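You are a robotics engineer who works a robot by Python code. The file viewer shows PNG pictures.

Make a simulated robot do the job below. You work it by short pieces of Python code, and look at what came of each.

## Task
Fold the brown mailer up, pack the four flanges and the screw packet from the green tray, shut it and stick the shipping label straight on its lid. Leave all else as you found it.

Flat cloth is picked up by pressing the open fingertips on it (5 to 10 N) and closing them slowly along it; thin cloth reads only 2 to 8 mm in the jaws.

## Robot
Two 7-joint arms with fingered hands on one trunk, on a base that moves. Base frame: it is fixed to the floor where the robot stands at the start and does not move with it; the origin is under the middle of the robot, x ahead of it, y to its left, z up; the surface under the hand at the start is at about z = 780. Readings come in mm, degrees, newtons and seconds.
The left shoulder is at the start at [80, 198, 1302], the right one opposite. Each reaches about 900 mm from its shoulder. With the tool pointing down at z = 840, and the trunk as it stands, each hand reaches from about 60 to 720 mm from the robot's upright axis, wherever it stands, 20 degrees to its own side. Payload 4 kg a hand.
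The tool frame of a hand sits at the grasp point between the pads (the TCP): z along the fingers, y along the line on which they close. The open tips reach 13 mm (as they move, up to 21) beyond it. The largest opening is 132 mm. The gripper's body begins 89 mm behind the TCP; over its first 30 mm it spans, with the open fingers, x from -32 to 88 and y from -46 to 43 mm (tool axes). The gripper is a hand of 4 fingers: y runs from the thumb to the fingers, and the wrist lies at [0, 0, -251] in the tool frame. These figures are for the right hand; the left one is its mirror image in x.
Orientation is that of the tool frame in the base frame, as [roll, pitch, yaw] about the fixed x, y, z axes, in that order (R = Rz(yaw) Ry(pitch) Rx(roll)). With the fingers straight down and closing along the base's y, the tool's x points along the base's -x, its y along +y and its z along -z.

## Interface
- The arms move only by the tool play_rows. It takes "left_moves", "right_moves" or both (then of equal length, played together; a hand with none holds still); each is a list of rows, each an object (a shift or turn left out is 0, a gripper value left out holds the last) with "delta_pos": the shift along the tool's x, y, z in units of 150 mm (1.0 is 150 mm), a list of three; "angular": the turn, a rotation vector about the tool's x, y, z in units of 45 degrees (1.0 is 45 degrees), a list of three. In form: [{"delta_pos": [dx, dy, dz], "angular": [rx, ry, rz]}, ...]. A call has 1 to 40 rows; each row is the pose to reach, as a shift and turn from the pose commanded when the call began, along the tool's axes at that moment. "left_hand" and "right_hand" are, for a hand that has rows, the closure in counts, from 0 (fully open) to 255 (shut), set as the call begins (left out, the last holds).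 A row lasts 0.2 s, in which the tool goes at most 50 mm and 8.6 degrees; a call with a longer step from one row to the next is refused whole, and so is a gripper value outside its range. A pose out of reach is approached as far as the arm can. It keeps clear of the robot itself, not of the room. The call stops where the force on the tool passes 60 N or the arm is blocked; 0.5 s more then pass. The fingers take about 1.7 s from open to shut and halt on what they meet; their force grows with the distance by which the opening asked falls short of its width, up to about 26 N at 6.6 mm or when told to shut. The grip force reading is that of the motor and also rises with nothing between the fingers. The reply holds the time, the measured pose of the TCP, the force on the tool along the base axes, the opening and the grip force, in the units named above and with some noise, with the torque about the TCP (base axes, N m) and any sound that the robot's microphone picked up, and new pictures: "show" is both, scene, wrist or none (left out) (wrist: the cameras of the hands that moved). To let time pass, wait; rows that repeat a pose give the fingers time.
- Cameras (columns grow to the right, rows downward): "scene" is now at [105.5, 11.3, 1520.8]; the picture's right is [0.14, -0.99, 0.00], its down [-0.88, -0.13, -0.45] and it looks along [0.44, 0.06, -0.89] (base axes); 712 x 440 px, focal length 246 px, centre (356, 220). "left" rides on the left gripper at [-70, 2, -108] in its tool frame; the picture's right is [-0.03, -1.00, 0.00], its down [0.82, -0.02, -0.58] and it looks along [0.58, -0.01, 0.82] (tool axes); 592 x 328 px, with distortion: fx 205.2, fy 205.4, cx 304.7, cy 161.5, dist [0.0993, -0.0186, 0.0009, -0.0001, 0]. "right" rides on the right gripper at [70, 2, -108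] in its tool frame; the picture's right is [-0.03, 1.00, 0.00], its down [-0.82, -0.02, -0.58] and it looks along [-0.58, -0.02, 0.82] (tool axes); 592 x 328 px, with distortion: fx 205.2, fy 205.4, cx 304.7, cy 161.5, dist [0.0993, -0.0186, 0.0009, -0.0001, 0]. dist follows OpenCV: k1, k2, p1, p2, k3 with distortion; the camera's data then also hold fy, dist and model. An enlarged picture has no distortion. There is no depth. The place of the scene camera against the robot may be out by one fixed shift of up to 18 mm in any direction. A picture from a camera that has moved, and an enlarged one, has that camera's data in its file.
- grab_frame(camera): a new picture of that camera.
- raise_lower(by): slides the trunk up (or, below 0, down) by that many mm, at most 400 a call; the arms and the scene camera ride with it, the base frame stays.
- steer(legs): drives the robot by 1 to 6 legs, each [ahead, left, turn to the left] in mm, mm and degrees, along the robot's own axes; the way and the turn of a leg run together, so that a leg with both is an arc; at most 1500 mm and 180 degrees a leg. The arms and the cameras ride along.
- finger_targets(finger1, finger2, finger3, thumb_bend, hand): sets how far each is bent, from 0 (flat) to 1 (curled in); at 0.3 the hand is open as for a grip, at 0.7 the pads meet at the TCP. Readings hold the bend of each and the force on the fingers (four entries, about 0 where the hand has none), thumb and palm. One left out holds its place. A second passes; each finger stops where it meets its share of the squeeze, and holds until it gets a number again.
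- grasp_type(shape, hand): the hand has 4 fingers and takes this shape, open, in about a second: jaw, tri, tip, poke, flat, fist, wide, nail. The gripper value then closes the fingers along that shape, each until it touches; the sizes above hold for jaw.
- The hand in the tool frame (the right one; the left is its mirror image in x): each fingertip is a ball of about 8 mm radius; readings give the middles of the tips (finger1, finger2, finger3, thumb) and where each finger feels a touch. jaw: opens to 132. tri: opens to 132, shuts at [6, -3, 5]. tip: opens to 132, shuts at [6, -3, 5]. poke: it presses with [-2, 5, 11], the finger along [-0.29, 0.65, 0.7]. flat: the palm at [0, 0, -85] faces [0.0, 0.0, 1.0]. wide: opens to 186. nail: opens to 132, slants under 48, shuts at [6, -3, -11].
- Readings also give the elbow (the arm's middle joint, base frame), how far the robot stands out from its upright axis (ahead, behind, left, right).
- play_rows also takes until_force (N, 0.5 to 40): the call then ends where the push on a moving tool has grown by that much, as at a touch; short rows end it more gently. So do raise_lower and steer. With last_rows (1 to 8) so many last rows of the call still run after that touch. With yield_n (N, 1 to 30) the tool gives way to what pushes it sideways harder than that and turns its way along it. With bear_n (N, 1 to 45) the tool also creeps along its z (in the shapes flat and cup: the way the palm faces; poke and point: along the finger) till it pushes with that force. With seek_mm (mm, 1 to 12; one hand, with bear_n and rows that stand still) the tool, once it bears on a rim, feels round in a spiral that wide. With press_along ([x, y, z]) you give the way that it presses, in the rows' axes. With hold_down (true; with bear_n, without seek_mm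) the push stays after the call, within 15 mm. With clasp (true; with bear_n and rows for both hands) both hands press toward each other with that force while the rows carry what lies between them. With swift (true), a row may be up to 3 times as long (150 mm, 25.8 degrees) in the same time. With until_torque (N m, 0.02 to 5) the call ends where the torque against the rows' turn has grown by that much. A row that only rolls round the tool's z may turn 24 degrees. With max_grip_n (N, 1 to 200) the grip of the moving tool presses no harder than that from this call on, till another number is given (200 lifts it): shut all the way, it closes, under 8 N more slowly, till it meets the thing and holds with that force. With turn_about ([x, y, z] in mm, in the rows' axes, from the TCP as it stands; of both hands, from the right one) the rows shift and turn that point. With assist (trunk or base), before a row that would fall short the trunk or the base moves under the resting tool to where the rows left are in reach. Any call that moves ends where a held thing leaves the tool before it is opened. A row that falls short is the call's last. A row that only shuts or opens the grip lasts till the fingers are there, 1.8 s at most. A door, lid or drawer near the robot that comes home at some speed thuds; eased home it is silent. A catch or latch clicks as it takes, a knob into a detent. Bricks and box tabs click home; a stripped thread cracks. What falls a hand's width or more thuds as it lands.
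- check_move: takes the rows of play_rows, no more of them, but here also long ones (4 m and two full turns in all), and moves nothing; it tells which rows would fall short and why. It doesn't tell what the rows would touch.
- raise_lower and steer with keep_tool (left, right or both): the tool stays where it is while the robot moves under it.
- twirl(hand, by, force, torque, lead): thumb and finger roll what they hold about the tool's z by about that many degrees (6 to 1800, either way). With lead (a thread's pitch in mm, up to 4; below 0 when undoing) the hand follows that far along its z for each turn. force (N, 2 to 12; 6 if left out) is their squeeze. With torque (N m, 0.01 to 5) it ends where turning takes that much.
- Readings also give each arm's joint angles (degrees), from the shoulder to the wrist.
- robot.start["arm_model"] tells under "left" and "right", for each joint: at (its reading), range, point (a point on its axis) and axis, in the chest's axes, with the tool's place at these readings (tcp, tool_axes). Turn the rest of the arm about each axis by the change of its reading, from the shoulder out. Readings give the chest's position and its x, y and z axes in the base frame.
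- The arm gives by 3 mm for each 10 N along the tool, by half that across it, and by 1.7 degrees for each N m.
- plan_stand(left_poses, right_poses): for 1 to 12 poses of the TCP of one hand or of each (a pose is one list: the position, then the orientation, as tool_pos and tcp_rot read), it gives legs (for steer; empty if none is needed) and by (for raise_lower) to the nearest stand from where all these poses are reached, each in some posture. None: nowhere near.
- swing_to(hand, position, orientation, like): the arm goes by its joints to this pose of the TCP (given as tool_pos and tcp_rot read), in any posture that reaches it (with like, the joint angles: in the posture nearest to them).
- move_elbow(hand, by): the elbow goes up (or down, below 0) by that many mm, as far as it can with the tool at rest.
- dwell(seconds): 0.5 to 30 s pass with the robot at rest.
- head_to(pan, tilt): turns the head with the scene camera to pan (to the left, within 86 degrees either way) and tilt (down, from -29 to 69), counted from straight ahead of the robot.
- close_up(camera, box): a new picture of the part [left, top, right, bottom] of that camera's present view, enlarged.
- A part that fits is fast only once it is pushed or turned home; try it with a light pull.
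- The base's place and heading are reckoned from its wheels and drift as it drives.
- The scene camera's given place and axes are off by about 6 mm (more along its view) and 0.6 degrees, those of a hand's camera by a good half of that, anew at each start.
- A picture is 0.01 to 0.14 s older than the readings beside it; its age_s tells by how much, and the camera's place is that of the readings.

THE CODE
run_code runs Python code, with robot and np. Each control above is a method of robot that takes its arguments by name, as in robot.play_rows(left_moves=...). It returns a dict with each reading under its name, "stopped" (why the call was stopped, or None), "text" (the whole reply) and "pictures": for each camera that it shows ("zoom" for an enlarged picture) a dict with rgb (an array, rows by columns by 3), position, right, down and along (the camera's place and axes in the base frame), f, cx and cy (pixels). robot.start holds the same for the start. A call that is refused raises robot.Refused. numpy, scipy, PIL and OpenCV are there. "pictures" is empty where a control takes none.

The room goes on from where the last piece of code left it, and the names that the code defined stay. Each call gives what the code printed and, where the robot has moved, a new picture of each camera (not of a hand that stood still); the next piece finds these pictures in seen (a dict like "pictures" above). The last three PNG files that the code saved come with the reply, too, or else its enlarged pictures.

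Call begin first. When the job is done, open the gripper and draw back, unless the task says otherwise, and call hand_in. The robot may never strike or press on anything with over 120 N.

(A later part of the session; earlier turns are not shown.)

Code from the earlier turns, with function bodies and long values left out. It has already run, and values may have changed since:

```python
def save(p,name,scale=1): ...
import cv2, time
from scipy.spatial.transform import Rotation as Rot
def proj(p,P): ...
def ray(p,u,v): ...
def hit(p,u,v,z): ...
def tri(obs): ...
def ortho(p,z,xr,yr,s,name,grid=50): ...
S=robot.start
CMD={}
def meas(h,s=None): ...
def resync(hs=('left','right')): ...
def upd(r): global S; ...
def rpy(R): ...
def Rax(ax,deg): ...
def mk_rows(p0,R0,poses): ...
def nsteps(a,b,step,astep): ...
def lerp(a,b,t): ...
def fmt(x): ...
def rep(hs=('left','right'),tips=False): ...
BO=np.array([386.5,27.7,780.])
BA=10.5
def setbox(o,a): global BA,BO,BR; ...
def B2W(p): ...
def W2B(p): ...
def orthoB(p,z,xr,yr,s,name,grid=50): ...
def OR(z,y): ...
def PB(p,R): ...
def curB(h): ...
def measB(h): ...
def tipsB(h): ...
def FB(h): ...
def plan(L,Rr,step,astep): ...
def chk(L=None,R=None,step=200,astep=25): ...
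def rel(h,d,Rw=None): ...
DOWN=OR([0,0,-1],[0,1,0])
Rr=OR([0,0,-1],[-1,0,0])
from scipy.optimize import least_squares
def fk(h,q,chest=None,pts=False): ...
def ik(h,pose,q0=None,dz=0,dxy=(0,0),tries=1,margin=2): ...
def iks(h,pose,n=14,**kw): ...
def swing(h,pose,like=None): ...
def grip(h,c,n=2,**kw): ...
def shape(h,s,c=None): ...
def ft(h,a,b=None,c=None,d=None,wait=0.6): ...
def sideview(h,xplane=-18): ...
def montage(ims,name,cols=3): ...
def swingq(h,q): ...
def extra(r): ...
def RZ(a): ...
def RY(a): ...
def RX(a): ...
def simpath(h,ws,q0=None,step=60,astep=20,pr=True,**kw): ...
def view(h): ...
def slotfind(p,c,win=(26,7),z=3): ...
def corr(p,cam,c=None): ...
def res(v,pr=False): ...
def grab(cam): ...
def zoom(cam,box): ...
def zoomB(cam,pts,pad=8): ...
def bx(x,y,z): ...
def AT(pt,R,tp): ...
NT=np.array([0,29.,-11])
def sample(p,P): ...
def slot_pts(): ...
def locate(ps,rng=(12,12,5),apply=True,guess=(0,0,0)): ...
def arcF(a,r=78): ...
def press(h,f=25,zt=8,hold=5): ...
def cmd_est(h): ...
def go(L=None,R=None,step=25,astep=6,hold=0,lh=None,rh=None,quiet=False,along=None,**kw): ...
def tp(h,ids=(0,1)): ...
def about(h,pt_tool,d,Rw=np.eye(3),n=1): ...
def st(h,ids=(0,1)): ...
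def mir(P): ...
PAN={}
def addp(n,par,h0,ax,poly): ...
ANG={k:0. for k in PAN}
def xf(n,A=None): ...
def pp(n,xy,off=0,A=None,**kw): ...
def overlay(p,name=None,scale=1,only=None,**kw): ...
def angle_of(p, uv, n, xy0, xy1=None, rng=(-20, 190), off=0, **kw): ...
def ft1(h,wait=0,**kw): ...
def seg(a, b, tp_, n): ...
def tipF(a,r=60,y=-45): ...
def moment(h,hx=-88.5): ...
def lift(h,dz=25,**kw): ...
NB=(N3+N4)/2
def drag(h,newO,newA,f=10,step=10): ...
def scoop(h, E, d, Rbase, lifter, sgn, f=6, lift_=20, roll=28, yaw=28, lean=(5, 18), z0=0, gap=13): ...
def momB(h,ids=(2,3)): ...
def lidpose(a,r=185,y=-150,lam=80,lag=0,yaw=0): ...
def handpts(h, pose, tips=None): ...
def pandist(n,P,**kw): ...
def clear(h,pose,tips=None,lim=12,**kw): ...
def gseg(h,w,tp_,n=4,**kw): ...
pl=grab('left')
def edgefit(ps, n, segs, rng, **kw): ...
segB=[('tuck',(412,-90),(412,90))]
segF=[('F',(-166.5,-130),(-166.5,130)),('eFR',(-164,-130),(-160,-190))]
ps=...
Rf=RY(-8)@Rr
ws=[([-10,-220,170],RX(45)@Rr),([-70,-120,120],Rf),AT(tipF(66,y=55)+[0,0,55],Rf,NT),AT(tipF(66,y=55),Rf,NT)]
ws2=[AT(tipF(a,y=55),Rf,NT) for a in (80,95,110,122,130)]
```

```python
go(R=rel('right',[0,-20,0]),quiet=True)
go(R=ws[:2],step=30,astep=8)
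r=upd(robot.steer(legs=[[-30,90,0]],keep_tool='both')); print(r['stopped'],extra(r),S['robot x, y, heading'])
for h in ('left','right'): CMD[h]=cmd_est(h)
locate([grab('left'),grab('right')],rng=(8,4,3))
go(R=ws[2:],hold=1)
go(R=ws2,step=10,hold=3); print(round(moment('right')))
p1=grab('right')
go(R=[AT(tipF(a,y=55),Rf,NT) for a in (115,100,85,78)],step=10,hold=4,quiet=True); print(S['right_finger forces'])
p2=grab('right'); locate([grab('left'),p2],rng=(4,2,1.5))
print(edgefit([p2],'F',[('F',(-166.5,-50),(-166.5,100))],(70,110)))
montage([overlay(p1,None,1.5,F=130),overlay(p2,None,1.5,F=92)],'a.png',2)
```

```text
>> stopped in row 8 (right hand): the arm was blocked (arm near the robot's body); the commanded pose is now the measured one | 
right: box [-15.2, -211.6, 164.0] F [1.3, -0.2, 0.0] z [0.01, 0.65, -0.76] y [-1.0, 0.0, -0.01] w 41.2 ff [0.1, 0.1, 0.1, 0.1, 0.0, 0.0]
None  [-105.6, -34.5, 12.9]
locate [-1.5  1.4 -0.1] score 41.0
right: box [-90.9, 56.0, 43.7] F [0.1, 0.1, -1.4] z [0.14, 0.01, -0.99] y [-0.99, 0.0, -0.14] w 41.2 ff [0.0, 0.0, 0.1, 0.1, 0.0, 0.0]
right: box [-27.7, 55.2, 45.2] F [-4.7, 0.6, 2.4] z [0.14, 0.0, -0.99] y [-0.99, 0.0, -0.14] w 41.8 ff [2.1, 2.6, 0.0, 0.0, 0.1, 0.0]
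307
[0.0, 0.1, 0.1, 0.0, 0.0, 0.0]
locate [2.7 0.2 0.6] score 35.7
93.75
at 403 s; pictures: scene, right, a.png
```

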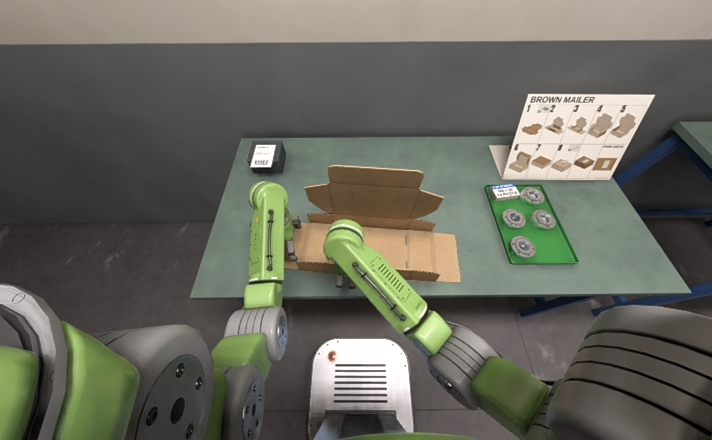

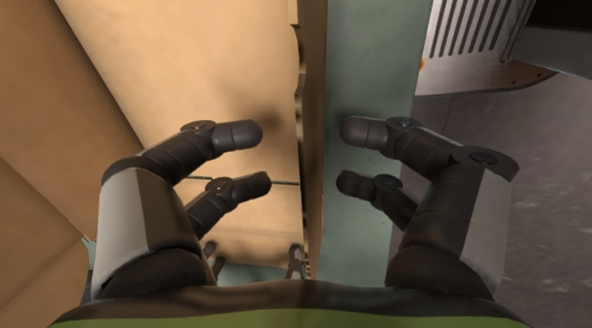

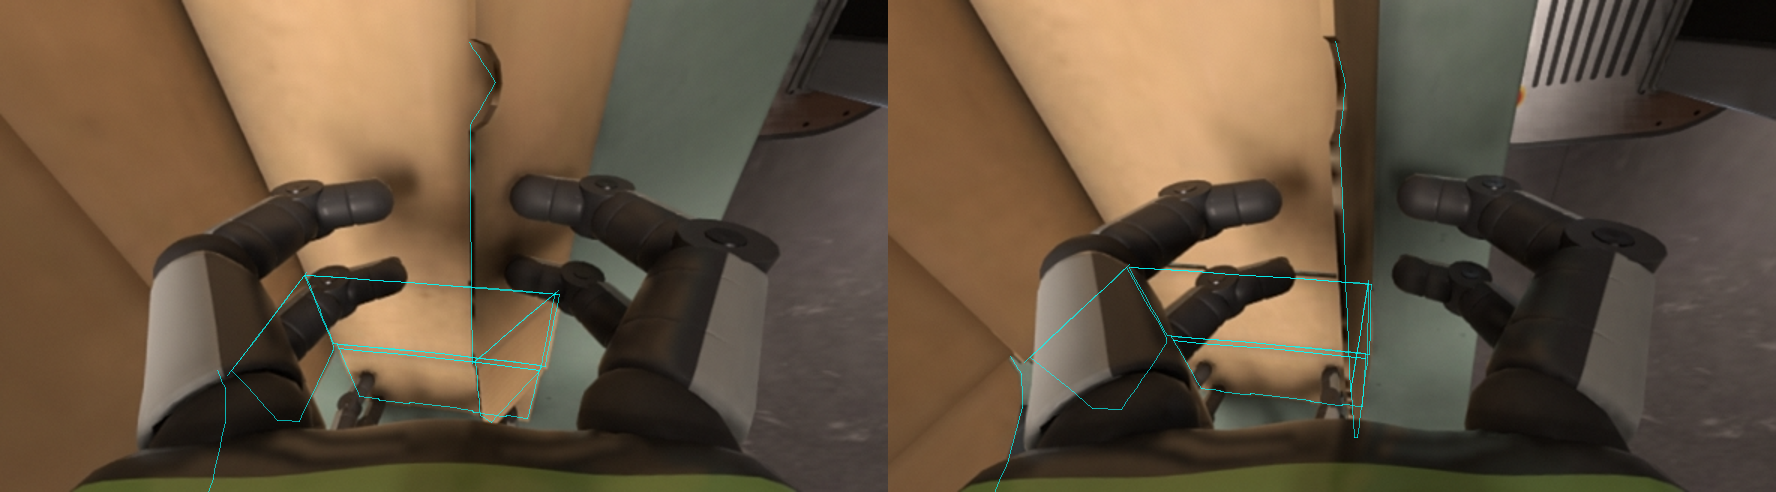

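```python
ANG.update(F=93)
_go=go
def go(*a,**k):
    r=_go(*a,**k)
    if r['stopped'] and 'as much as was asked' not in r['stopped']: raise RuntimeError(r['stopped'])
    if 'out of reach' in extra(r) and not k.get('quiet') is None and max(np.linalg.norm(meas(h)[0]-CMD[h][0]) for h in CMD)>1e9: pass
    if 'out of reach' in extra(r): raise RuntimeError('out of reach')
    return r
go(R=[AT(tipF(88,y=55)+[0,0,50],Rf,NT),([-30,-120,130],Rr),([0,-280,130],Rr)],step=35,quiet=True)
lift('left',25); go(L=([0,280,130],Rr),step=35,quiet=True)
def align(dx=-450,dy=0,**kw):
    rb=np.array(S['robot x, y, heading']); d=RZ(-rb[2])@(B2W([dx,dy,0])-np.array([rb[0],rb[1],780]))
    r=upd(robot.steer(legs=[[float(d[0]),float(d[1]),float(BA-rb[2])]],**kw)); print(r['stopped'],extra(r),fmt(W2B(S['robot x, y, heading'][:2]+[780])),round(S['robot x, y, heading'][2]-BA,1))
    for h in CMD: CMD[h]=cmd_est(h)
align(-460,0)
z=zoomB('scene',bx((-100,120),(-220,220),(0,)))
locate([grab('left'),grab('right'),z],rng=(8,6,3))
shape('right','jaw',250); print(S['right_fingertips'])
JAWC=np.array([[18,8.5,5],[-18,8.5,5],[-18,-8.5,5],[18,-8.5,5]],float)
def touchpose(h,R,n,xy,a,side=-1,tips=None,tp_=(0,0,5),**kw):
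    # hand pose with tool point tp_ opposite flat point xy of panel n (fold angle a), backed off till it just touches
    A={**ANG,**kw,n:a}; Rp,t=xf(n,A); nrm=Rp[:,2]*side; c=pp(n,xy,0,A)
    for d in np.arange(70,-5,-1.):
        w=AT(c+nrm*d,R,tp_); P,r=handpts(h,w,tips); dd=pandist(n,P,**A)-r
        if dd.min()<0: return AT(c+nrm*(d-dd.min()),R,tp_)
    return w
Re=RX(55)@DOWN
def earpath(h,n,R,angs,r=52,z=42,**kw):
    sx=1 if n[1]=='B' else -1; sy=1 if n[2]=='L' else -1
    return [touchpose(h,R(a) if callable(R) else R,n,(sx*(88.5+z),sy*(130+r)),a,tips=JAWC,**kw) for a in angs]
angs=[-12,15,35,55,75,95,112,128]
for n,kw in (('eBR',{}),('eFR',{'eBR':92})):
    ws=earpath('right',n,Re,angs,**kw)
    for a,w in zip(angs,ws): print(n,a,fmt(w[0]),clear('right',w,JAWC,**{**kw,n:a}))
    simpath('right',[ws[0],ws[3],ws[-1]])
```

```text
(resync left 7.9 0.4 )
None  [-461.3, 0.8, 0.0] -0.3
locate [-0.7 -0.8  0.1] score 75.0
[[18.5, 9.2, 5.0], [-18.6, 8.4, 5.4], [-17.5, -8.6, 4.9], [18.8, -9.2, 4.9]]
eBR -12 [131.4, -177.6, 49.1] {'eBR': (0, 41)}
eBR 15 [99.7, -191.6, 47.1] {'eBR': (0, 0)}
eBR 35 [78.4, -192.3, 45.8] {'eBR': (0, 0)}
eBR 55 [57.2, -183.6, 44.5] {'eBR': (0, 0)}
eBR 75 [40.8, -166.1, 43.5] {'eBR': (0, 0)}
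eBR 95 [32.8, -146.0, 43.0] {'eBR': (0, 12)}
eBR 112 [29.8, -134.6, 42.9] {'eBR': (0, 15)}
eBR 128 [29.3, -122.3, 42.8] {'eBR': (0, 15)}
   right [131.4, -177.6, 49.1] err 2.9 [  20.   56.  -12.   19.   85. -107.  -89.]
   right [57.2, -183.6, 44.5] err 19.3 [  23.   68.  -24.    4.   82. -106. -103.]
   right [29.3, -122.3, 42.8] err 39.8 [  18.   65.  -24.    4.   86. -107. -102.]
eFR -12 [-131.7, -177.6, 48.7] {'eFR': (0, 29)}
eFR 15 [-100.1, -191.6, 47.0] {'eFR': (0, 12)}
eFR 35 [-78.8, -192.3, 45.9] {'eFR': (0, 12)}
eFR 55 [-57.6, -183.7, 44.8] {'eFR': (0, 12)}
eFR 75 [-41.1, -166.2, 43.9] {'eFR': (0, 12)}
eFR 95 [-33.1, -146.0, 43.5] {'eBR': (9, 13), 'eFR': (0, 0)}
eFR 112 [-30.1, -134.5, 43.4] {'eBR': (3, 13), 'eFR': (0, 3)}
eFR 128 [-29.7, -122.2, 43.3] {'eBR': (4, 25), 'eFR': (0, 3)}
   right [-131.7, -177.6, 48.7] err 0.0 [  37.  -40.   80.   31.   94. -136.  -76.]
   right [-57.6, -183.7, 44.8] err 0.0 [  30.  -20.   69.   24.   93. -130.  -75.]
   right [-29.7, -122.2, 43.3] err 0.0 [  20.  -20.   67.   27.   91. -119.  -75.]
at 417 s; pictures: scene, right, left, 425_zoom.png
```

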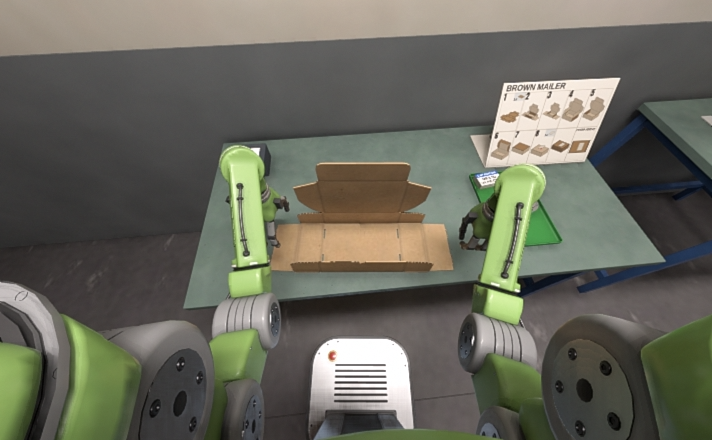

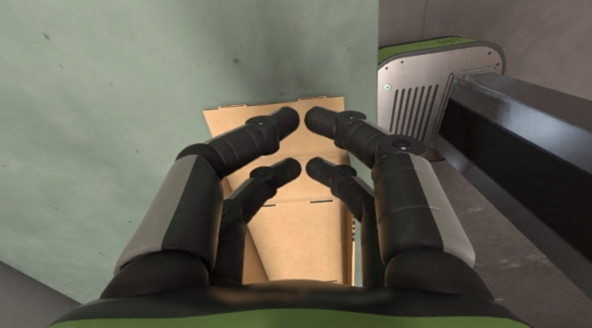

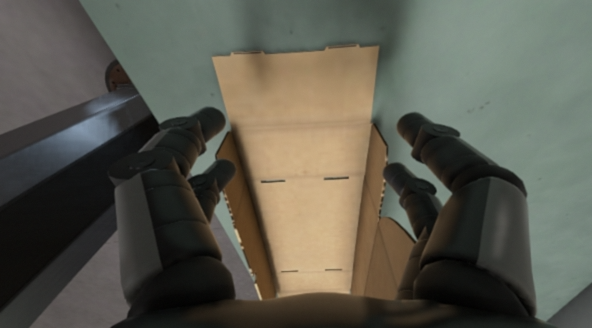

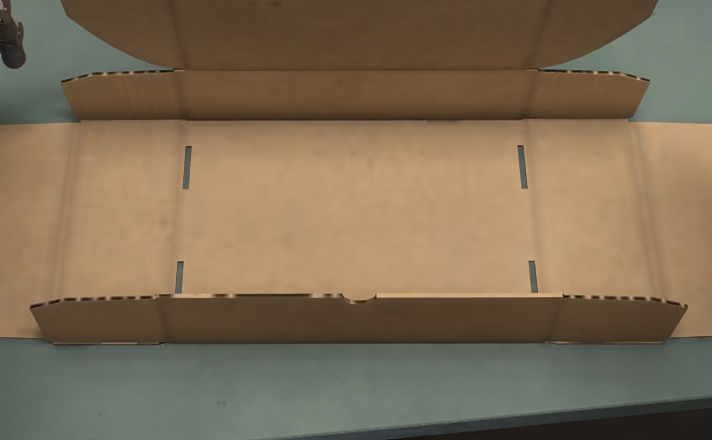

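```python
DL=RZ(180)@DOWN
go(L=([-10,200,150],RZ(45)@Rr if False else RZ(0)@Rr),R=([60,-300,150],RX(25)@RZ(-45)@Rr),step=35,astep=8,quiet=True)
print(np.round(RZ(-90)@Rr),np.round(RZ(90)@Rr))
go(L=([-15,60,150],DL),R=([120,-300,140],RX(45)@DOWN),step=35,astep=8,lh=130)
r=upd(robot.steer(legs=[[35,0,0]],keep_tool='both')); print(r['stopped'],extra(r))
r=upd(robot.raise_lower(by=-40)); resync(); rep(tips=True)
go(L=([-15,45,28],DL)); press('left',25)
locate([grab('left'),grab('right'),zoomB('scene',bx((-100,120),(-220,220),(0,)))],rng=(4,4,1.5))
ws=earpath('right','eBR',Re,angs)
pre=(ws[0][0]+[0,-80,30],Re)
simpath('right',[pre,ws[0],ws[3],ws[-1]]); chk(R=[pre]+ws)
```

```text
[[-1. -0.  0.]
 [-0.  1.  0.]
 [ 0.  0. -1.]] [[ 1. -0.  0.]
 [-0. -1.  0.]
 [ 0.  0. -1.]]
left: box [-13.5, 59.5, 149.5] F [0.4, -1.0, 0.9] z [0.0, 0.0, -1.0] y [-0.0, -1.0, -0.0] w 64.3 ff [0.1, 0.0, 0.0, 0.0, 0.0, 0.0]
right: box [119.5, -302.3, 140.8] F [0.5, -0.2, 0.4] z [0.0, 0.71, -0.71] y [-0.0, 0.71, 0.71] w 3.0 ff [0.1, 0.0, 0.0, 0.0, 0.0, 0.1]
None 
left: box [-14.2, 59.9, 109.8] F [-1.1, 0.8, 0.3] z [0.0, 0.0, -1.0] y [-0.0, -1.0, -0.0] w 64.3 ff [0.1, 0.0, 0.0, 0.1, 0.1, 0.0]
   tips [[-32.6, 19.1, 105.3], [3.8, 19.8, 104.6], [3.7, 98.9, 104.8], [-31.9, 100.6, 105.5]] J [-22.8, -38.9, 91.4, 54.4, 50.8, -135.9, -16.1] elb [-293.3, 176.3, 306.3]
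right: box [120.0, -301.6, 99.8] F [0.2, 0.2, -0.6] z [0.0, 0.71, -0.71] y [-0.0, 0.71, 0.71] w 3.0 ff [0.0, 0.0, 0.1, 0.0, 0.1, 0.0]
   tips [[101.5, -291.6, 102.7], [138.6, -291.8, 101.9], [137.5, -304.2, 90.3], [101.2, -304.7, 89.8]] J [31.1, 23.7, 49.0, 12.4, 91.4, -137.4, -64.8] elb [-138.5, -321.0, 344.2]
left: box [-15.4, 44.3, 26.1] F [0.1, 0.2, 0.6] z [-0.0, 0.01, -1.0] y [0.0, -1.0, -0.01] w 64.3 ff [0.0, 0.0, 0.0, 0.0, 0.0, 0.0]
  >> touch row 6 (
left: box [-14.8, 44.0, 18.2] F [-7.9, 1.8, 26.7] z [0.01, -0.0, -1.0] y [-0.01, -1.0, 0.0] w 64.2 ff [10.9, 4.5, 9.9, 0.0, 1.3, 0.1]
   tips [[-33.4, 3.2, 13.8], [2.9, 4.0, 12.8], [3.8, 85.5, 13.9], [-33.0, 84.4, 11.8]] J [-24.9, -31.9, 74.8, 54.4, 40.7, -119.5, -24.5] elb [-294.2, 177.2, 265.7]
locate [ 0.9  0.8 -0.1] score 43.9
   right [131.4, -257.6, 79.1] err 0.0 [  29.   32.   34.   10.   96. -132.  -70.]
   right [131.4, -177.6, 49.1] err 0.0 [  21.   20.   40.   17.   93. -123.  -70.]
   right [57.2, -183.6, 44.5] err 0.0 [  25.   -3.   59.   24.   98. -132.  -65.]
   right [29.3, -122.3, 42.8] err 0.0 [  19.  -18.   67.   34.   96. -126.  -63.]
every row is in reach
right fingertips at the last pose, as now bent (base frame): [[360.0, -72.0, 828.0], [395.0, -67.0, 828.0], [397.0, -77.0, 813.0], [360.0, -82.0, 813.0]]
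at 430 s; pictures: scene, right, left, 441_zoom.png
```

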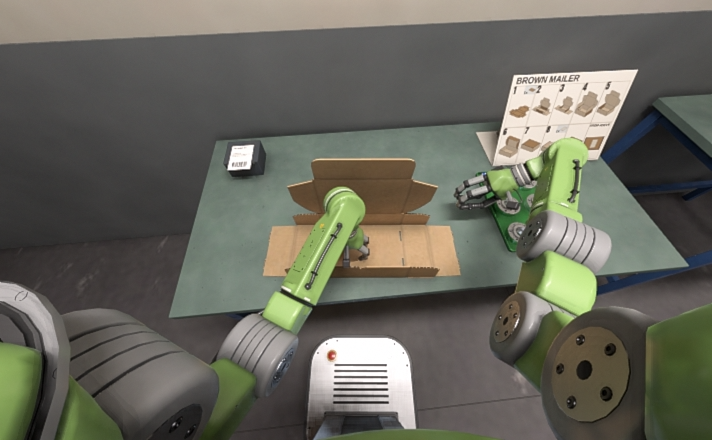

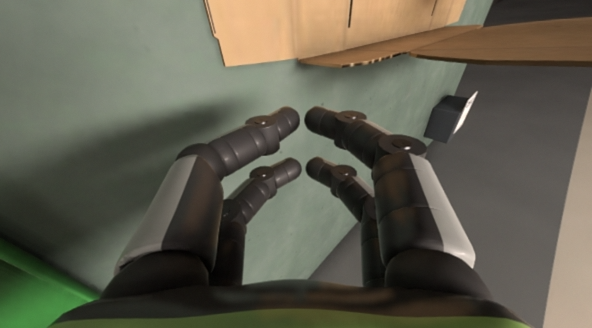

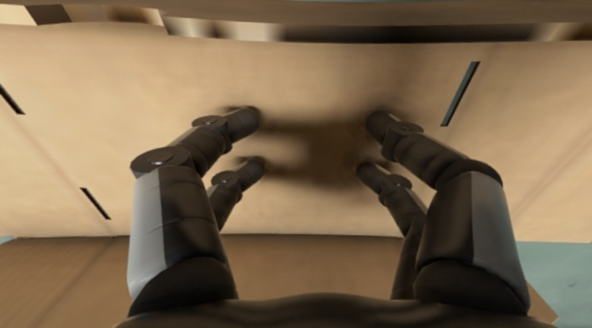

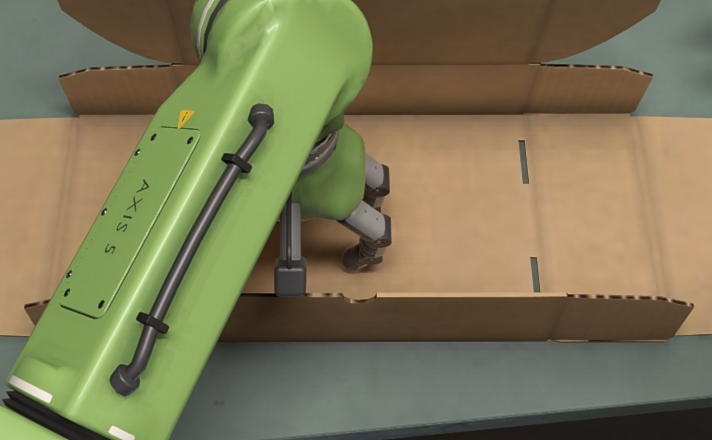

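```python
go(R=[pre,ws[0]],step=25,quiet=True)
go(R=ws[1:4],step=10,quiet=True,hold=1); print(fmt(FB('right')),S['right_finger forces']); a_=grab('right')
go(R=ws[4:],step=8,quiet=True,hold=3); print(fmt(FB('right')),S['right_finger forces']); b_=grab('right')
z1=zoomB('scene',bx((-100,120),(-220,0),(0,80)))
go(R=rel('right',[0,-55,5]),step=12,quiet=True,hold=2)
z2=zoomB('scene',bx((-100,120),(-220,0),(0,80)))
montage([overlay(a_,eBR=55),overlay(b_,eBR=128)],'a.png',2)
montage([overlay(z1,eBR=128),overlay(z2,eBR=92)],'b.png',2)
```

```text
[10.4, -8.7, 4.9] [10.5, 0.0, 0.0, 0.0, 4.4, 0.0]
[9.5, -5.8, 0.6] [12.0, 0.1, 0.0, 0.0, 0.0, 0.1]
at 440 s; pictures: scene, right, a.png, b.png
```

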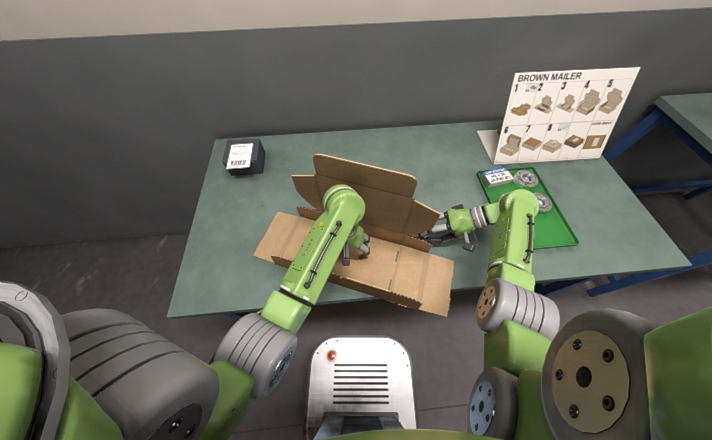

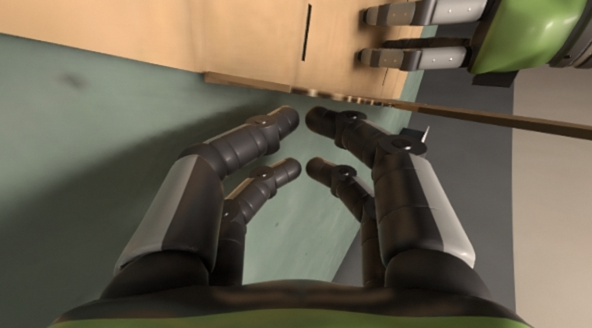

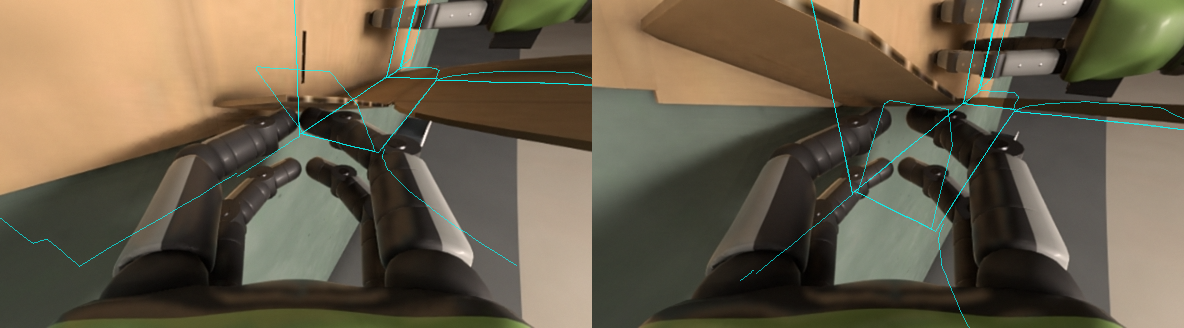

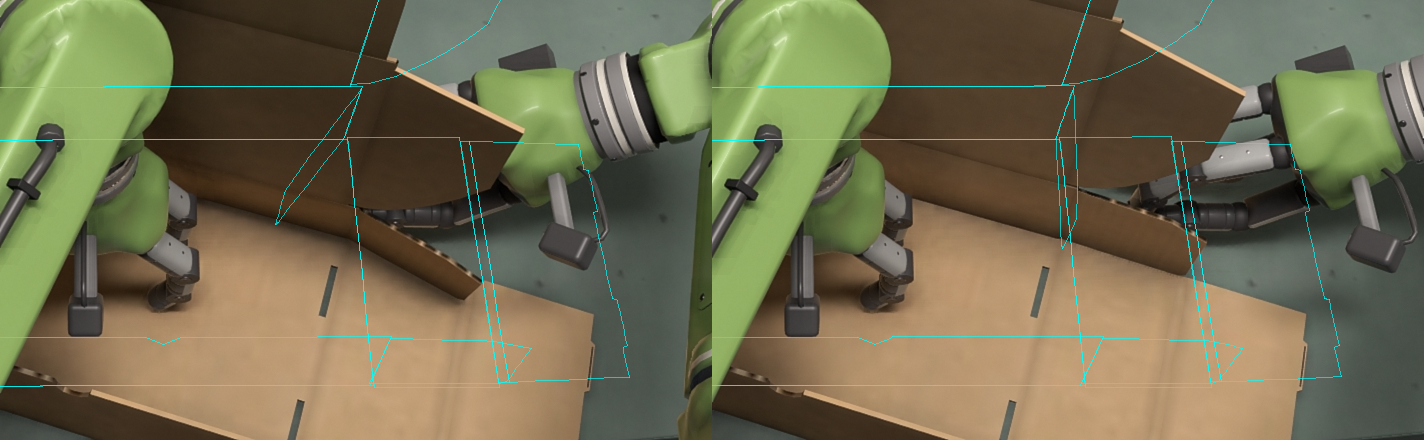

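```python
go(R=rel('right',[40,-110,80]),quiet=True)
z=zoomB('scene',bx((-180,160),(-300,300),(0,)))
locate([grab('left'),grab('right'),z],rng=(16,10,4.5),guess=(-14,-3,-18))
z=zoomB('scene',bx((-120,120),(-300,300),(0,330)))
print(edgefit([z],'B',segB,(70,110)),edgefit([z],'F',segF,(60,110)),BO,BA)
overlay(z,'a.png',1.8); rep(tips=True)
```

```text
locate [  0.1   7.  -23.3] score 7.9
96.5 76.75 [332.1  46.  780. ] -15.403281010806289
left: box [-27.2, 24.7, 19.7] F [-2.6, -4.6, 27.3] z [0.01, -0.0, -1.0] y [0.39, -0.92, 0.01] w 65.0 ff [12.7, 0.0, 13.8, 0.1, 0.0, 0.0]
   tips [[-26.8, -20.0, 13.8], [4.9, -5.5, 14.0], [-26.4, 69.7, 14.3], [-60.3, 54.2, 13.8]] J [-24.9, -33.3, 78.5, 52.6, 41.0, -119.9, -24.3] elb [-337.5, 38.6, 259.4]
right: box [181.6, -243.7, 128.0] F [-0.2, -0.1, -0.2] z [-0.32, 0.75, -0.57] y [-0.23, 0.53, 0.82] w 2.4 ff [0.0, 0.0, 0.0, 0.0, 0.1, 0.0]
   tips [[160.8, -241.2, 134.1], [195.0, -227.9, 131.8], [198.0, -237.6, 118.2], [164.1, -251.6, 116.6]] J [35.1, 11.8, 66.5, 7.3, 113.3, -154.6, -50.2] elb [-35.6, -368.9, 335.8]
at 443 s; pictures: scene, right, a.png
```

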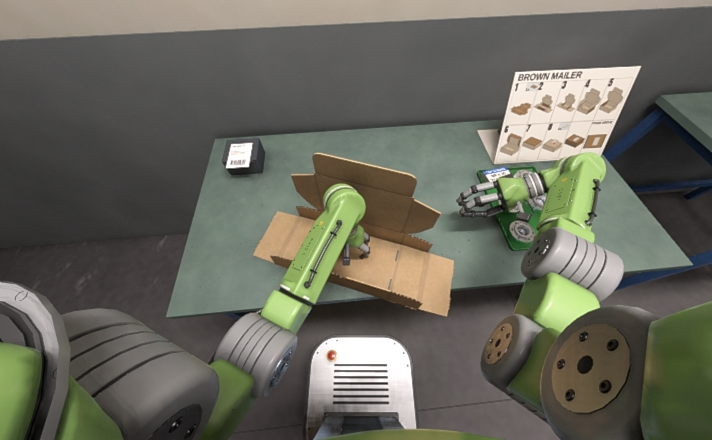

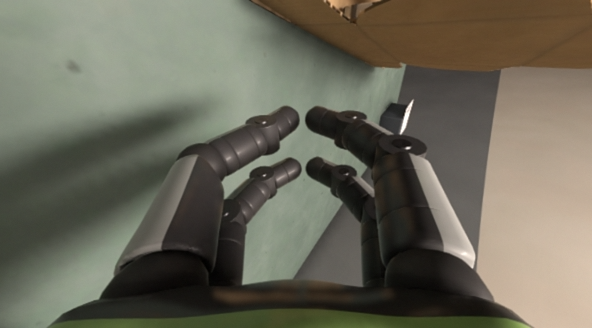

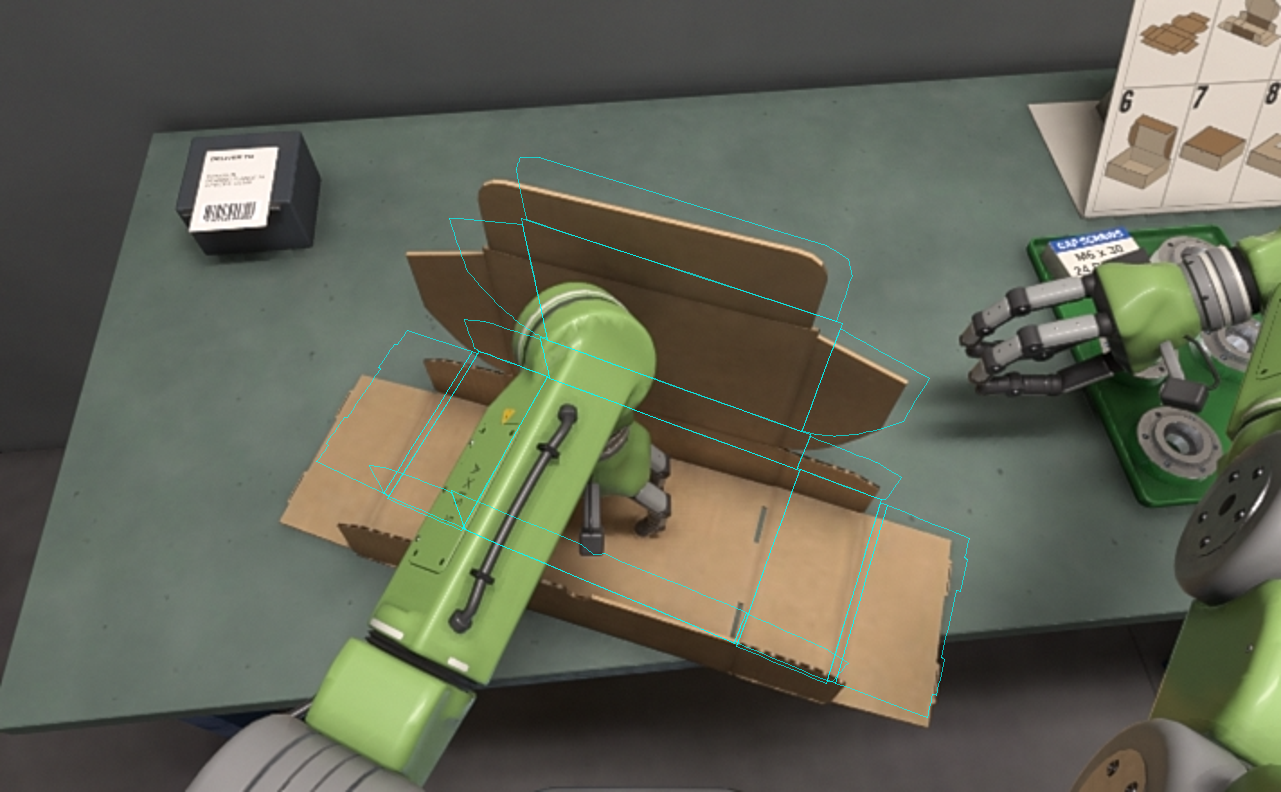

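```python
def locate_pts(p,prs,scale=1):
    A=np.array([hit(p,u/scale-.5+.5/scale,v/scale-.5+.5/scale,780+(P[2] if len(P)>2 else 3))[:2] for (u,v),P in prs]); B=np.array([P[:2] for _,P in prs],float)
    a=A-A.mean(0); b=B-B.mean(0); th=np.degrees(np.arctan2((b[:,0]*a[:,1]-b[:,1]*a[:,0]).sum(),(a*b).sum()))
    o=A.mean(0)-RZ(th)[:2,:2]@B.mean(0); setbox([o[0],o[1],780],th); print('pose',BO,round(BA,1),'res',np.round(W2B(np.c_[A,np.full(len(A),780)])[:,:2]-B,1).tolist())
locate_pts(z,[((928,725),(-83.5,-294)),((950,541),(83.5,-294)),((281,521),(-83.5,294)),((361,376),(83.5,294))],1.8)
locate([grab('left'),z],rng=(4,2,1.5))
print(edgefit([z],'B',segB,(70,110)),edgefit([z],'F',segF,(60,110)),BO,BA)
z2=zoomB('scene',bx((-100,100),(-230,-100),(0,80)))
overlay(z,'a.png',1.5); overlay(z2,'b.png',1.5); rep(['left'],tips=True)
```

```text
pose [297.5  60.8 780. ] -9.7 res [[1.5, -0.2], [-1.8, 0.6], [1.5, -0.8], [-1.2, 0.5]]
locate [-1.1 -0.1  0. ] score 29.8
90.75 93.25 [296.4  60.9 780. ] -9.66357364447739
left: box [13.0, 18.7, 19.7] F [-3.0, -4.4, 27.3] z [0.01, -0.01, -1.0] y [0.3, -0.95, 0.01] w 65.0 ff [12.7, 0.0, 13.8, 0.1, 0.0, 0.0]
   tips [[8.9, -25.9, 13.8], [42.0, -14.6, 14.0], [18.4, 63.3, 14.3], [-16.9, 51.3, 13.8]] J [-24.9, -33.3, 78.5, 52.6, 41.0, -119.9, -24.3] elb [-294.4, 63.5, 259.4]
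at 443 s; pictures: a.png, b.png
```

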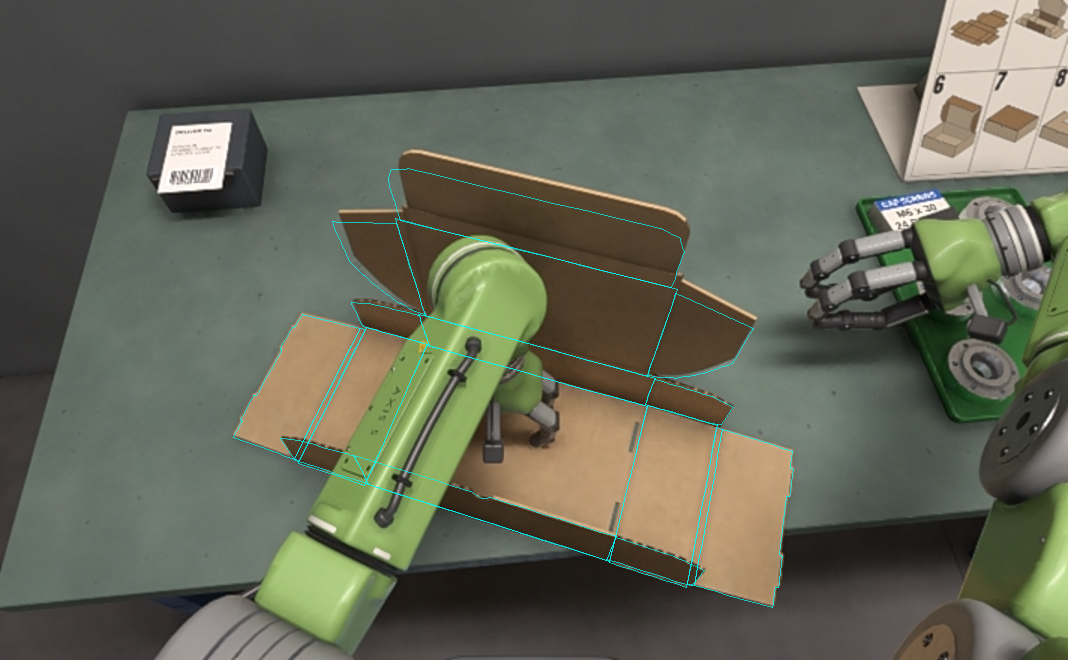

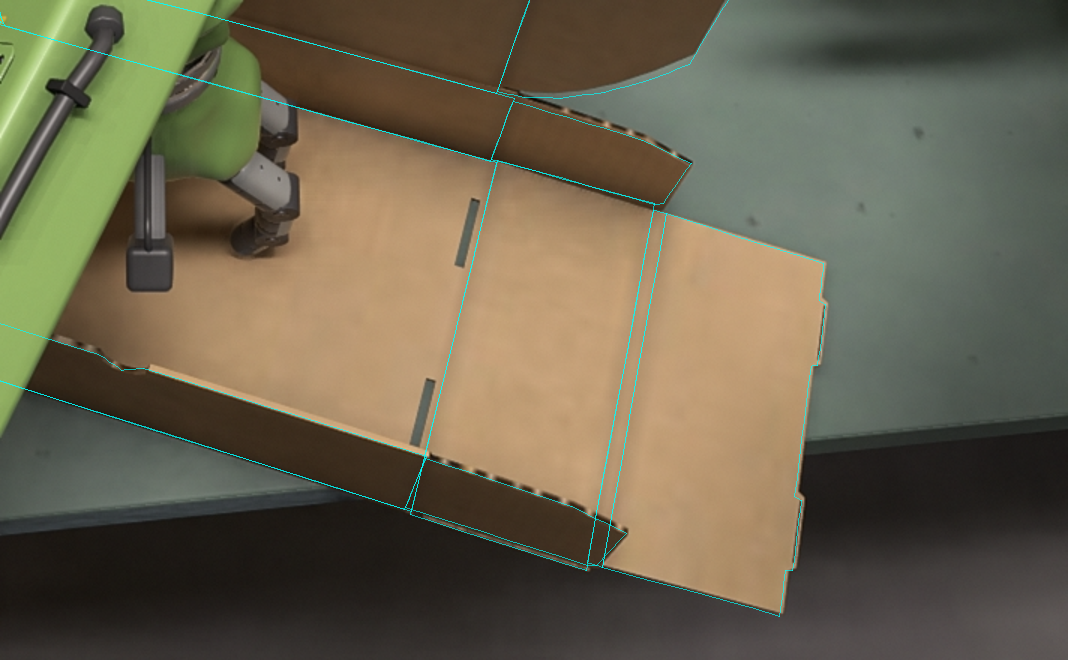

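```python
ANG.update(B=91,F=93)
lift('left',20)
go(L=([-5,0,32],DL),lh=10,hold=3,astep=8)
drag('left',np.array([372,45,780.]),12.5,f=18,step=8)
lift('left',22)
z=zoomB('scene',bx((-120,120),(-300,300),(0,330)))
locate([grab('left'),z],rng=(24,8,4.5),guess=(-12,0,-3)); print(BO,BA)
overlay(z,'a.png',1.5); rep(tips=True)
```

```text
(resync left 7.2 0.9 )
left: box [-6.6, 0.0, 31.9] F [0.0, -0.2, -0.9] z [0.0, -0.0, -1.0] y [-0.0, -1.0, -0.0] w 125.7 ff [0.0, 0.0, 0.0, 0.1, 0.1, 0.0]
  >> touch row 9 (
left: box [72.7, -7.1, 15.2] F [-4.6, 0.2, 18.7] z [0.01, 0.0, -1.0] y [0.37, -0.93, 0.0] w 127.1 ff [7.1, 2.1, 1.8, 0.0, 7.8, 0.0]
  (resync left 4.0 0.4 )
locate [-8.2  2.3 -6.6] score 29.8
[363.5  45.4 780. ] 5.910802975651022
left: box [2.2, -2.4, 28.4] F [-0.4, -0.7, 0.2] z [0.01, 0.0, -1.0] y [0.11, -0.99, 0.0] w 125.8 ff [0.1, 0.0, 0.1, 0.1, 0.0, 0.0]
   tips [[-7.3, -75.3, 23.8], [28.3, -71.5, 23.2], [12.7, 70.5, 22.1], [-23.6, 66.4, 23.7]] J [-27.5, -16.4, 74.4, 39.3, 40.6, -119.7, -17.1] elb [-279.1, 134.9, 277.8]
right: box [50.7, -287.8, 128.2] F [0.2, -0.8, 0.1] z [-0.03, 0.82, -0.57] y [-0.02, 0.57, 0.82] w 2.4 ff [0.0, 0.0, 0.0, 0.1, 0.1, 0.0]
   tips [[32.2, -277.8, 134.3], [68.9, -277.9, 132.0], [68.2, -288.1, 118.3], [31.5, -288.8, 116.8]] J [35.2, 11.7, 66.7, 7.2, 113.5, -154.7, -50.1] elb [-195.7, -327.6, 332.0]
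at 452 s; pictures: scene, left, a.png
```

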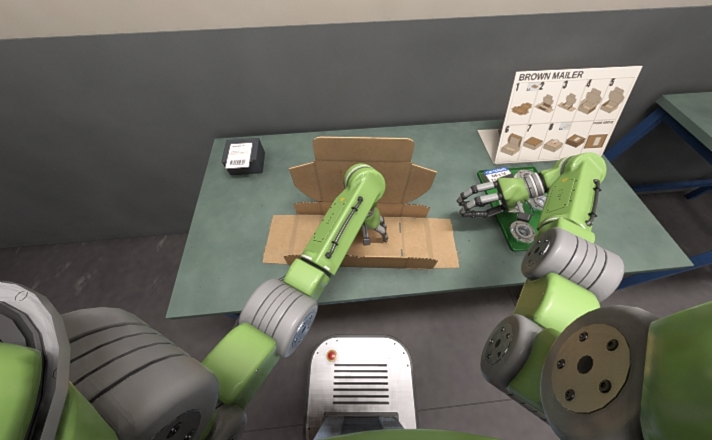

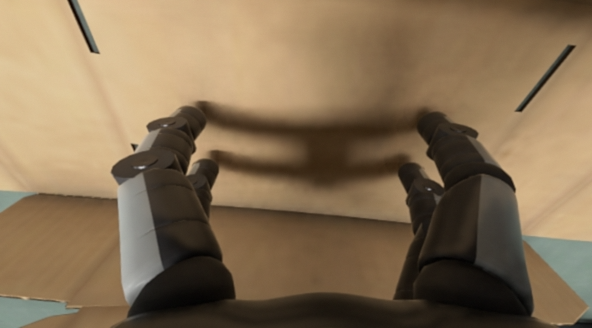

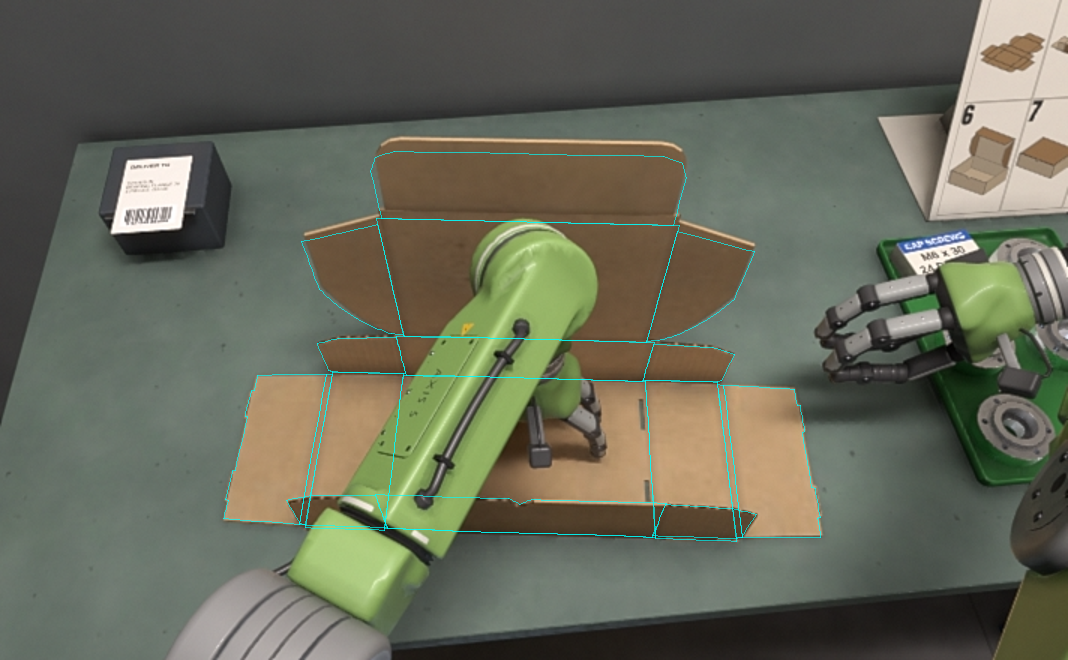

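```python
ANG.update(B=90,F=93)
def polyd(Q,poly):
    a=poly; b=np.roll(poly,-1,0); ab=b-a
    t=np.clip(((Q[:,None,:]-a)*ab).sum(2)/(ab*ab).sum(1),0,1)
    d=np.linalg.norm(Q[:,None,:]-(a+t[...,None]*ab),axis=2).min(1)
    x,y=Q[:,0:1],Q[:,1:2]
    cond=((a[:,1]>y)!=(b[:,1]>y))&(x<a[:,0]+(y-a[:,1])*ab[:,0]/np.where(ab[:,1]==0,1e-9,ab[:,1]))
    return np.where(cond.sum(1)%2==1,0,d)
def pandist(n,P,**kw):
    R,t=xf(n,{**ANG,**kw}); Q=(P-t)@R
    return np.hypot(polyd(Q[:,:2],PAN[n][3][:,:2]),Q[:,2])-1.5
def cfg(h,up,lo):
    f=lambda b:(np.interp(b,[0,.15,.3,.41,.6,.7],[103,90,74,55,24.5,8.5]),np.interp(b,[0,.15,.3,.7],[-13,-3,5,5]))
    m=1 if h=='right' else -1; (a,za),(b,zb)=f(up),f(lo)
    return np.array([[18*m,a,za],[-18*m,a,za],[-18*m,-b,zb],[18*m,-b,zb]],float)
def optpose(h,tips,ti,c,R0,A,names,cap=9,wreg=0.02,fix=None):
    P0,r=handpts(h,(np.zeros(3),np.eye(3)),tips); P0=P0-tips[ti]; keep=np.ones(len(r),bool); keep[12*ti:12*ti+3]=False
    X=[(xf(n,A),PAN[n][3][:,:2]) for n in names]
    def cl(R):
        P=P0@R.T+c; D=[P[:,2]-r-3]
        for (Rp,t),poly in X:
            Q=(P-t)@Rp; D.append(np.hypot(polyd(Q[:,:2],poly),Q[:,2])-1.5-r)
        return np.min(D,0)
    def f(v):
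        R=Rot.from_rotvec(np.radians(v)).as_matrix()@R0; d=cl(R); capv=np.full(len(r),float(cap)); capv[12*ti:12*ti+4]=[-9,0,1,2.5]
        return np.r_[np.clip(capv-d,0,None),wreg*v,30*max(0,-R[0,2]-0.35)]
    s=least_squares(f,np.zeros(3),diff_step=None,x_scale=10,max_nfev=40,jac='3-point')
    R=Rot.from_rotvec(np.radians(s.x)).as_matrix()@R0
    return R,cl(R)[keep].min(),s.cost
def earplan(h,n,tips,ti,R0,angs,r=72,z=17,wreg=0.03,pr=True,**kw):
    sx=1 if n[1]=='B' else -1; sy=1 if n[2]=='L' else -1; out=[]
    names=['B','F','lid','tuck','w'+n[2],'eB'+n[2],'eF'+n[2]]
    for a in angs:
        A={**ANG,**kw,n:a}; c=pp(n,(sx*(88.5+z),sy*(130+r)),-9.5,A)
        R0,d,cost=optpose(h,tips,ti,c,R0,A,names,wreg=wreg); out.append(AT(c,R0,tips[ti]))
        if pr: print('  ',n,a,'clr',round(d,1),'z',np.round(R0[:,2],2).tolist(),'y',np.round(R0[:,1],2).tolist())
    return out
angs=[-5,15,35,55,75,95,112,128]
t0=time.time()
for nm,tips,ti,R0 in [('B thumb',cfg('right',0,.65),3,RZ(25)@RX(48)@DOWN),('closed',cfg('right',.7,.7),0,RZ(10)@RX(55)@DOWN)]:
    print(nm); earplan('right','eBR',tips,ti,R0,angs)
print('front'); earplan('right','eFR',cfg('right',0,.65),2,RZ(-25)@RX(48)@DOWN,angs,eBR=92)
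print(time.time()-t0)
```

```text
B thumb
   eBR -5 clr 3.4 z [0.15, 0.74, -0.65] y [-0.25, 0.67, 0.7]
   eBR 15 clr 5.5 z [0.21, 0.71, -0.67] y [-0.34, 0.69, 0.63]
   eBR 35 clr 5.5 z [0.21, 0.71, -0.67] y [-0.34, 0.69, 0.63]
   eBR 55 clr 5.5 z [0.21, 0.71, -0.67] y [-0.34, 0.69, 0.63]
   eBR 75 clr 5.5 z [0.29, 0.68, -0.67] y [-0.24, 0.73, 0.64]
   eBR 95 clr 5.4 z [0.39, 0.59, -0.71] y [0.11, 0.73, 0.67]
   eBR 112 clr 5.2 z [0.48, 0.47, -0.74] y [0.27, 0.72, 0.64]
   eBR 128 clr -1.9 z [0.56, 0.47, -0.69] y [0.27, 0.68, 0.68]
closed
   eBR -5 clr -1.7 z [-0.09, 0.01, -1.0] y [0.05, 1.0, 0.0]
   eBR 15 clr -1.2 z [-0.21, 0.02, -0.98] y [0.36, 0.93, -0.06]
   eBR 35 clr -3.3 z [-0.31, 0.1, -0.95] y [0.74, 0.65, -0.17]
   eBR 55 clr -5.6 z [-0.34, 0.21, -0.92] y [0.93, 0.22, -0.29]
   eBR 75 clr -1.6 z [-0.13, 0.07, -0.99] y [0.98, 0.13, -0.12]
   eBR 95 clr -1.5 z [-0.11, 0.11, -0.99] y [0.97, -0.21, -0.13]
   eBR 112 clr -1.5 z [-0.07, 0.14, -0.99] y [0.86, -0.48, -0.13]
   eBR 128 clr -1.4 z [0.0, 0.13, -0.99] y [0.7, -0.71, -0.09]
front
   eFR -5 clr 5.7 z [0.24, 0.67, -0.71] y [0.36, 0.61, 0.7]
   eFR 15 clr 5.2 z [0.22, 0.65, -0.73] y [0.38, 0.63, 0.68]
   eFR 35 clr 4.8 z [0.2, 0.62, -0.76] y [0.4, 0.66, 0.64]
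   eFR 55 clr 4.6 z [0.11, 0.62, -0.78] y [0.34, 0.71, 0.61]
   eFR 75 clr 4.4 z [-0.12, 0.6, -0.79] y [0.09, 0.8, 0.59]
   eFR 95 clr 4.3 z [-0.33, 0.51, -0.8] y [-0.19, 0.79, 0.58]
   eFR 112 clr 2.3 z [-0.41, 0.54, -0.74] y [-0.25, 0.71, 0.66]
   eFR 128 clr -7.5 z [-0.17, 0.49, -0.86] y [-0.42, 0.75, 0.51]
3.1243736743927
at 452 s; pictures: none, as the robot has not moved
```

```python
def earlow(n,R,tips,ti,angs,r=72,z=18,**kw):
    sx=1 if n[1]=='B' else -1; sy=1 if n[2]=='L' else -1
    return [AT(pp(n,(sx*(88.5+z),sy*(130+r)),-9.5,**{**kw,n:a}),R,tips[ti]) for a in angs]
def pathclear(h,ws,tips=None,start=None,lim=8,step=10,**kw):
    a=start or curB(h); worst={}
    for i,w in enumerate(ws):
        w=(np.array(w[0],float),w[1]); k=nsteps(a,w,step,6)
        for j in range(k):
            for n,v in clear(h,lerp(a,w,(j+1)/k),tips,lim,**kw).items():
                d=v if n=='table' else v[0]
                if n not in worst or d<worst[n][0]: worst[n]=(d,i,None if n=='table' else v[1])
        a=w
    print('  clearance:',worst); return worst
go(L=([-12,42,28],DL)); press('left',28)
locate([grab('left'),zoomB('scene',bx((-100,120),(-220,220),(0,)))],rng=(4,4,1.5))
ft('right',0,0,0.65,0.65,wait=1.2); TB=np.array(S['right_fingertips']); print(TB)
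RB=OR([0.21,0.71,-0.67],[-0.34,0.69,0.63])
angs=[-9,10,25,40,55,70,85]
ws=earlow('eBR',RB,TB,3,angs)
pre=[(ws[0][0]+[0,-110,50],RB),(ws[0][0]+[0,-60,8],RB),ws[0]]
pathclear('right',pre,TB)
for a,w in zip(angs,ws): print(a,fmt(w[0]),clear('right',w,TB,eBR=a))
simpath('right',pre+ws[-1:]); chk(R=pre+ws)
```

```text
left: box [-12.3, 41.7, 29.0] F [0.0, 0.2, -0.8] z [-0.0, -0.0, -1.0] y [0.0, -1.0, 0.0] w 126.3 ff [0.1, 0.0, 0.0, 0.0, 0.0, 0.0]
  >> touch row 7 (
left: box [-10.8, 41.5, 14.7] F [-4.4, 3.9, 29.9] z [-0.0, -0.0, -1.0] y [-0.0, -1.0, 0.0] w 126.3 ff [14.5, 0.4, 6.2, 0.0, 7.4, 0.0]
   tips [[-28.8, -29.7, 8.7], [7.3, -29.7, 10.2], [7.3, 113.7, 9.4], [-29.4, 113.8, 10.2]] J [-22.2, -23.0, 74.8, 44.8, 40.8, -119.2, -29.2] elb [-296.0, 148.2, 266.2]
locate [-1.1 -0.6  0.4] score 42.4
[[ 18.  104.2 -13.1]
 [-17.9 103.7 -12. ]
 [-17.9 -16.6   4.8]
 [ 19.3 -16.3   6.1]]
  clearance: {'wR': (0, 2, 12), 'lid': (1, 2, 12)}
-9 [120.0, -190.8, 41.4] {'lid': (1, 12), 'eBR': (-1, 37), 'wR': (0, 12), 'table': 10}
10 [96.2, -193.7, 41.4] {'lid': (5, 12), 'eBR': (-1, 36), 'SR': (8, 37), 'TR': (8, 38), 'IR': (7, 39), 'wR': (2, 18), 'table': 10}
25 [77.5, -190.4, 41.4] {'eBR': (0, 36), 'SR': (8, 38), 'TR': (8, 38), 'IR': (7, 39), 'table': 10}
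40 [60.3, -182.4, 41.4] {'eBR': (0, 36), 'SR': (7, 39), 'TR': (7, 39), 'IR': (8, 39), 'table': 10}
55 [45.8, -170.2, 41.4] {'eBR': (-1, 36), 'SR': (7, 39), 'TR': (10, 39), 'table': 10}
70 [34.9, -154.7, 41.4] {'eBR': (0, 36), 'SR': (7, 39), 'table': 10}
85 [28.4, -136.9, 41.4] {'eBR': (0, 36), 'SR': (7, 39), 'table': 10}
   right [120.0, -300.8, 91.4] err 0.0 [  33.   15.   47.   31.   93. -128.  -84.]
   right [120.0, -250.8, 49.4] err 0.0 [  28.   10.   44.   36.   88. -119.  -89.]
   right [120.0, -190.8, 41.4] err 0.0 [  21.    3.   46.   41.   85. -113.  -87.]
   right [28.4, -136.9, 41.4] err 0.0 [  18.  -24.   57.   61.   85. -114.  -81.]
every row is in reach
right fingertips at the last pose, as now bent (base frame): [[345.0, -33.0, 890.0], [378.0, -26.0, 902.0], [430.0, -92.0, 816.0], [396.0, -98.0, 801.0]]
at 459 s; pictures: scene, right, left, 481_zoom.png
```

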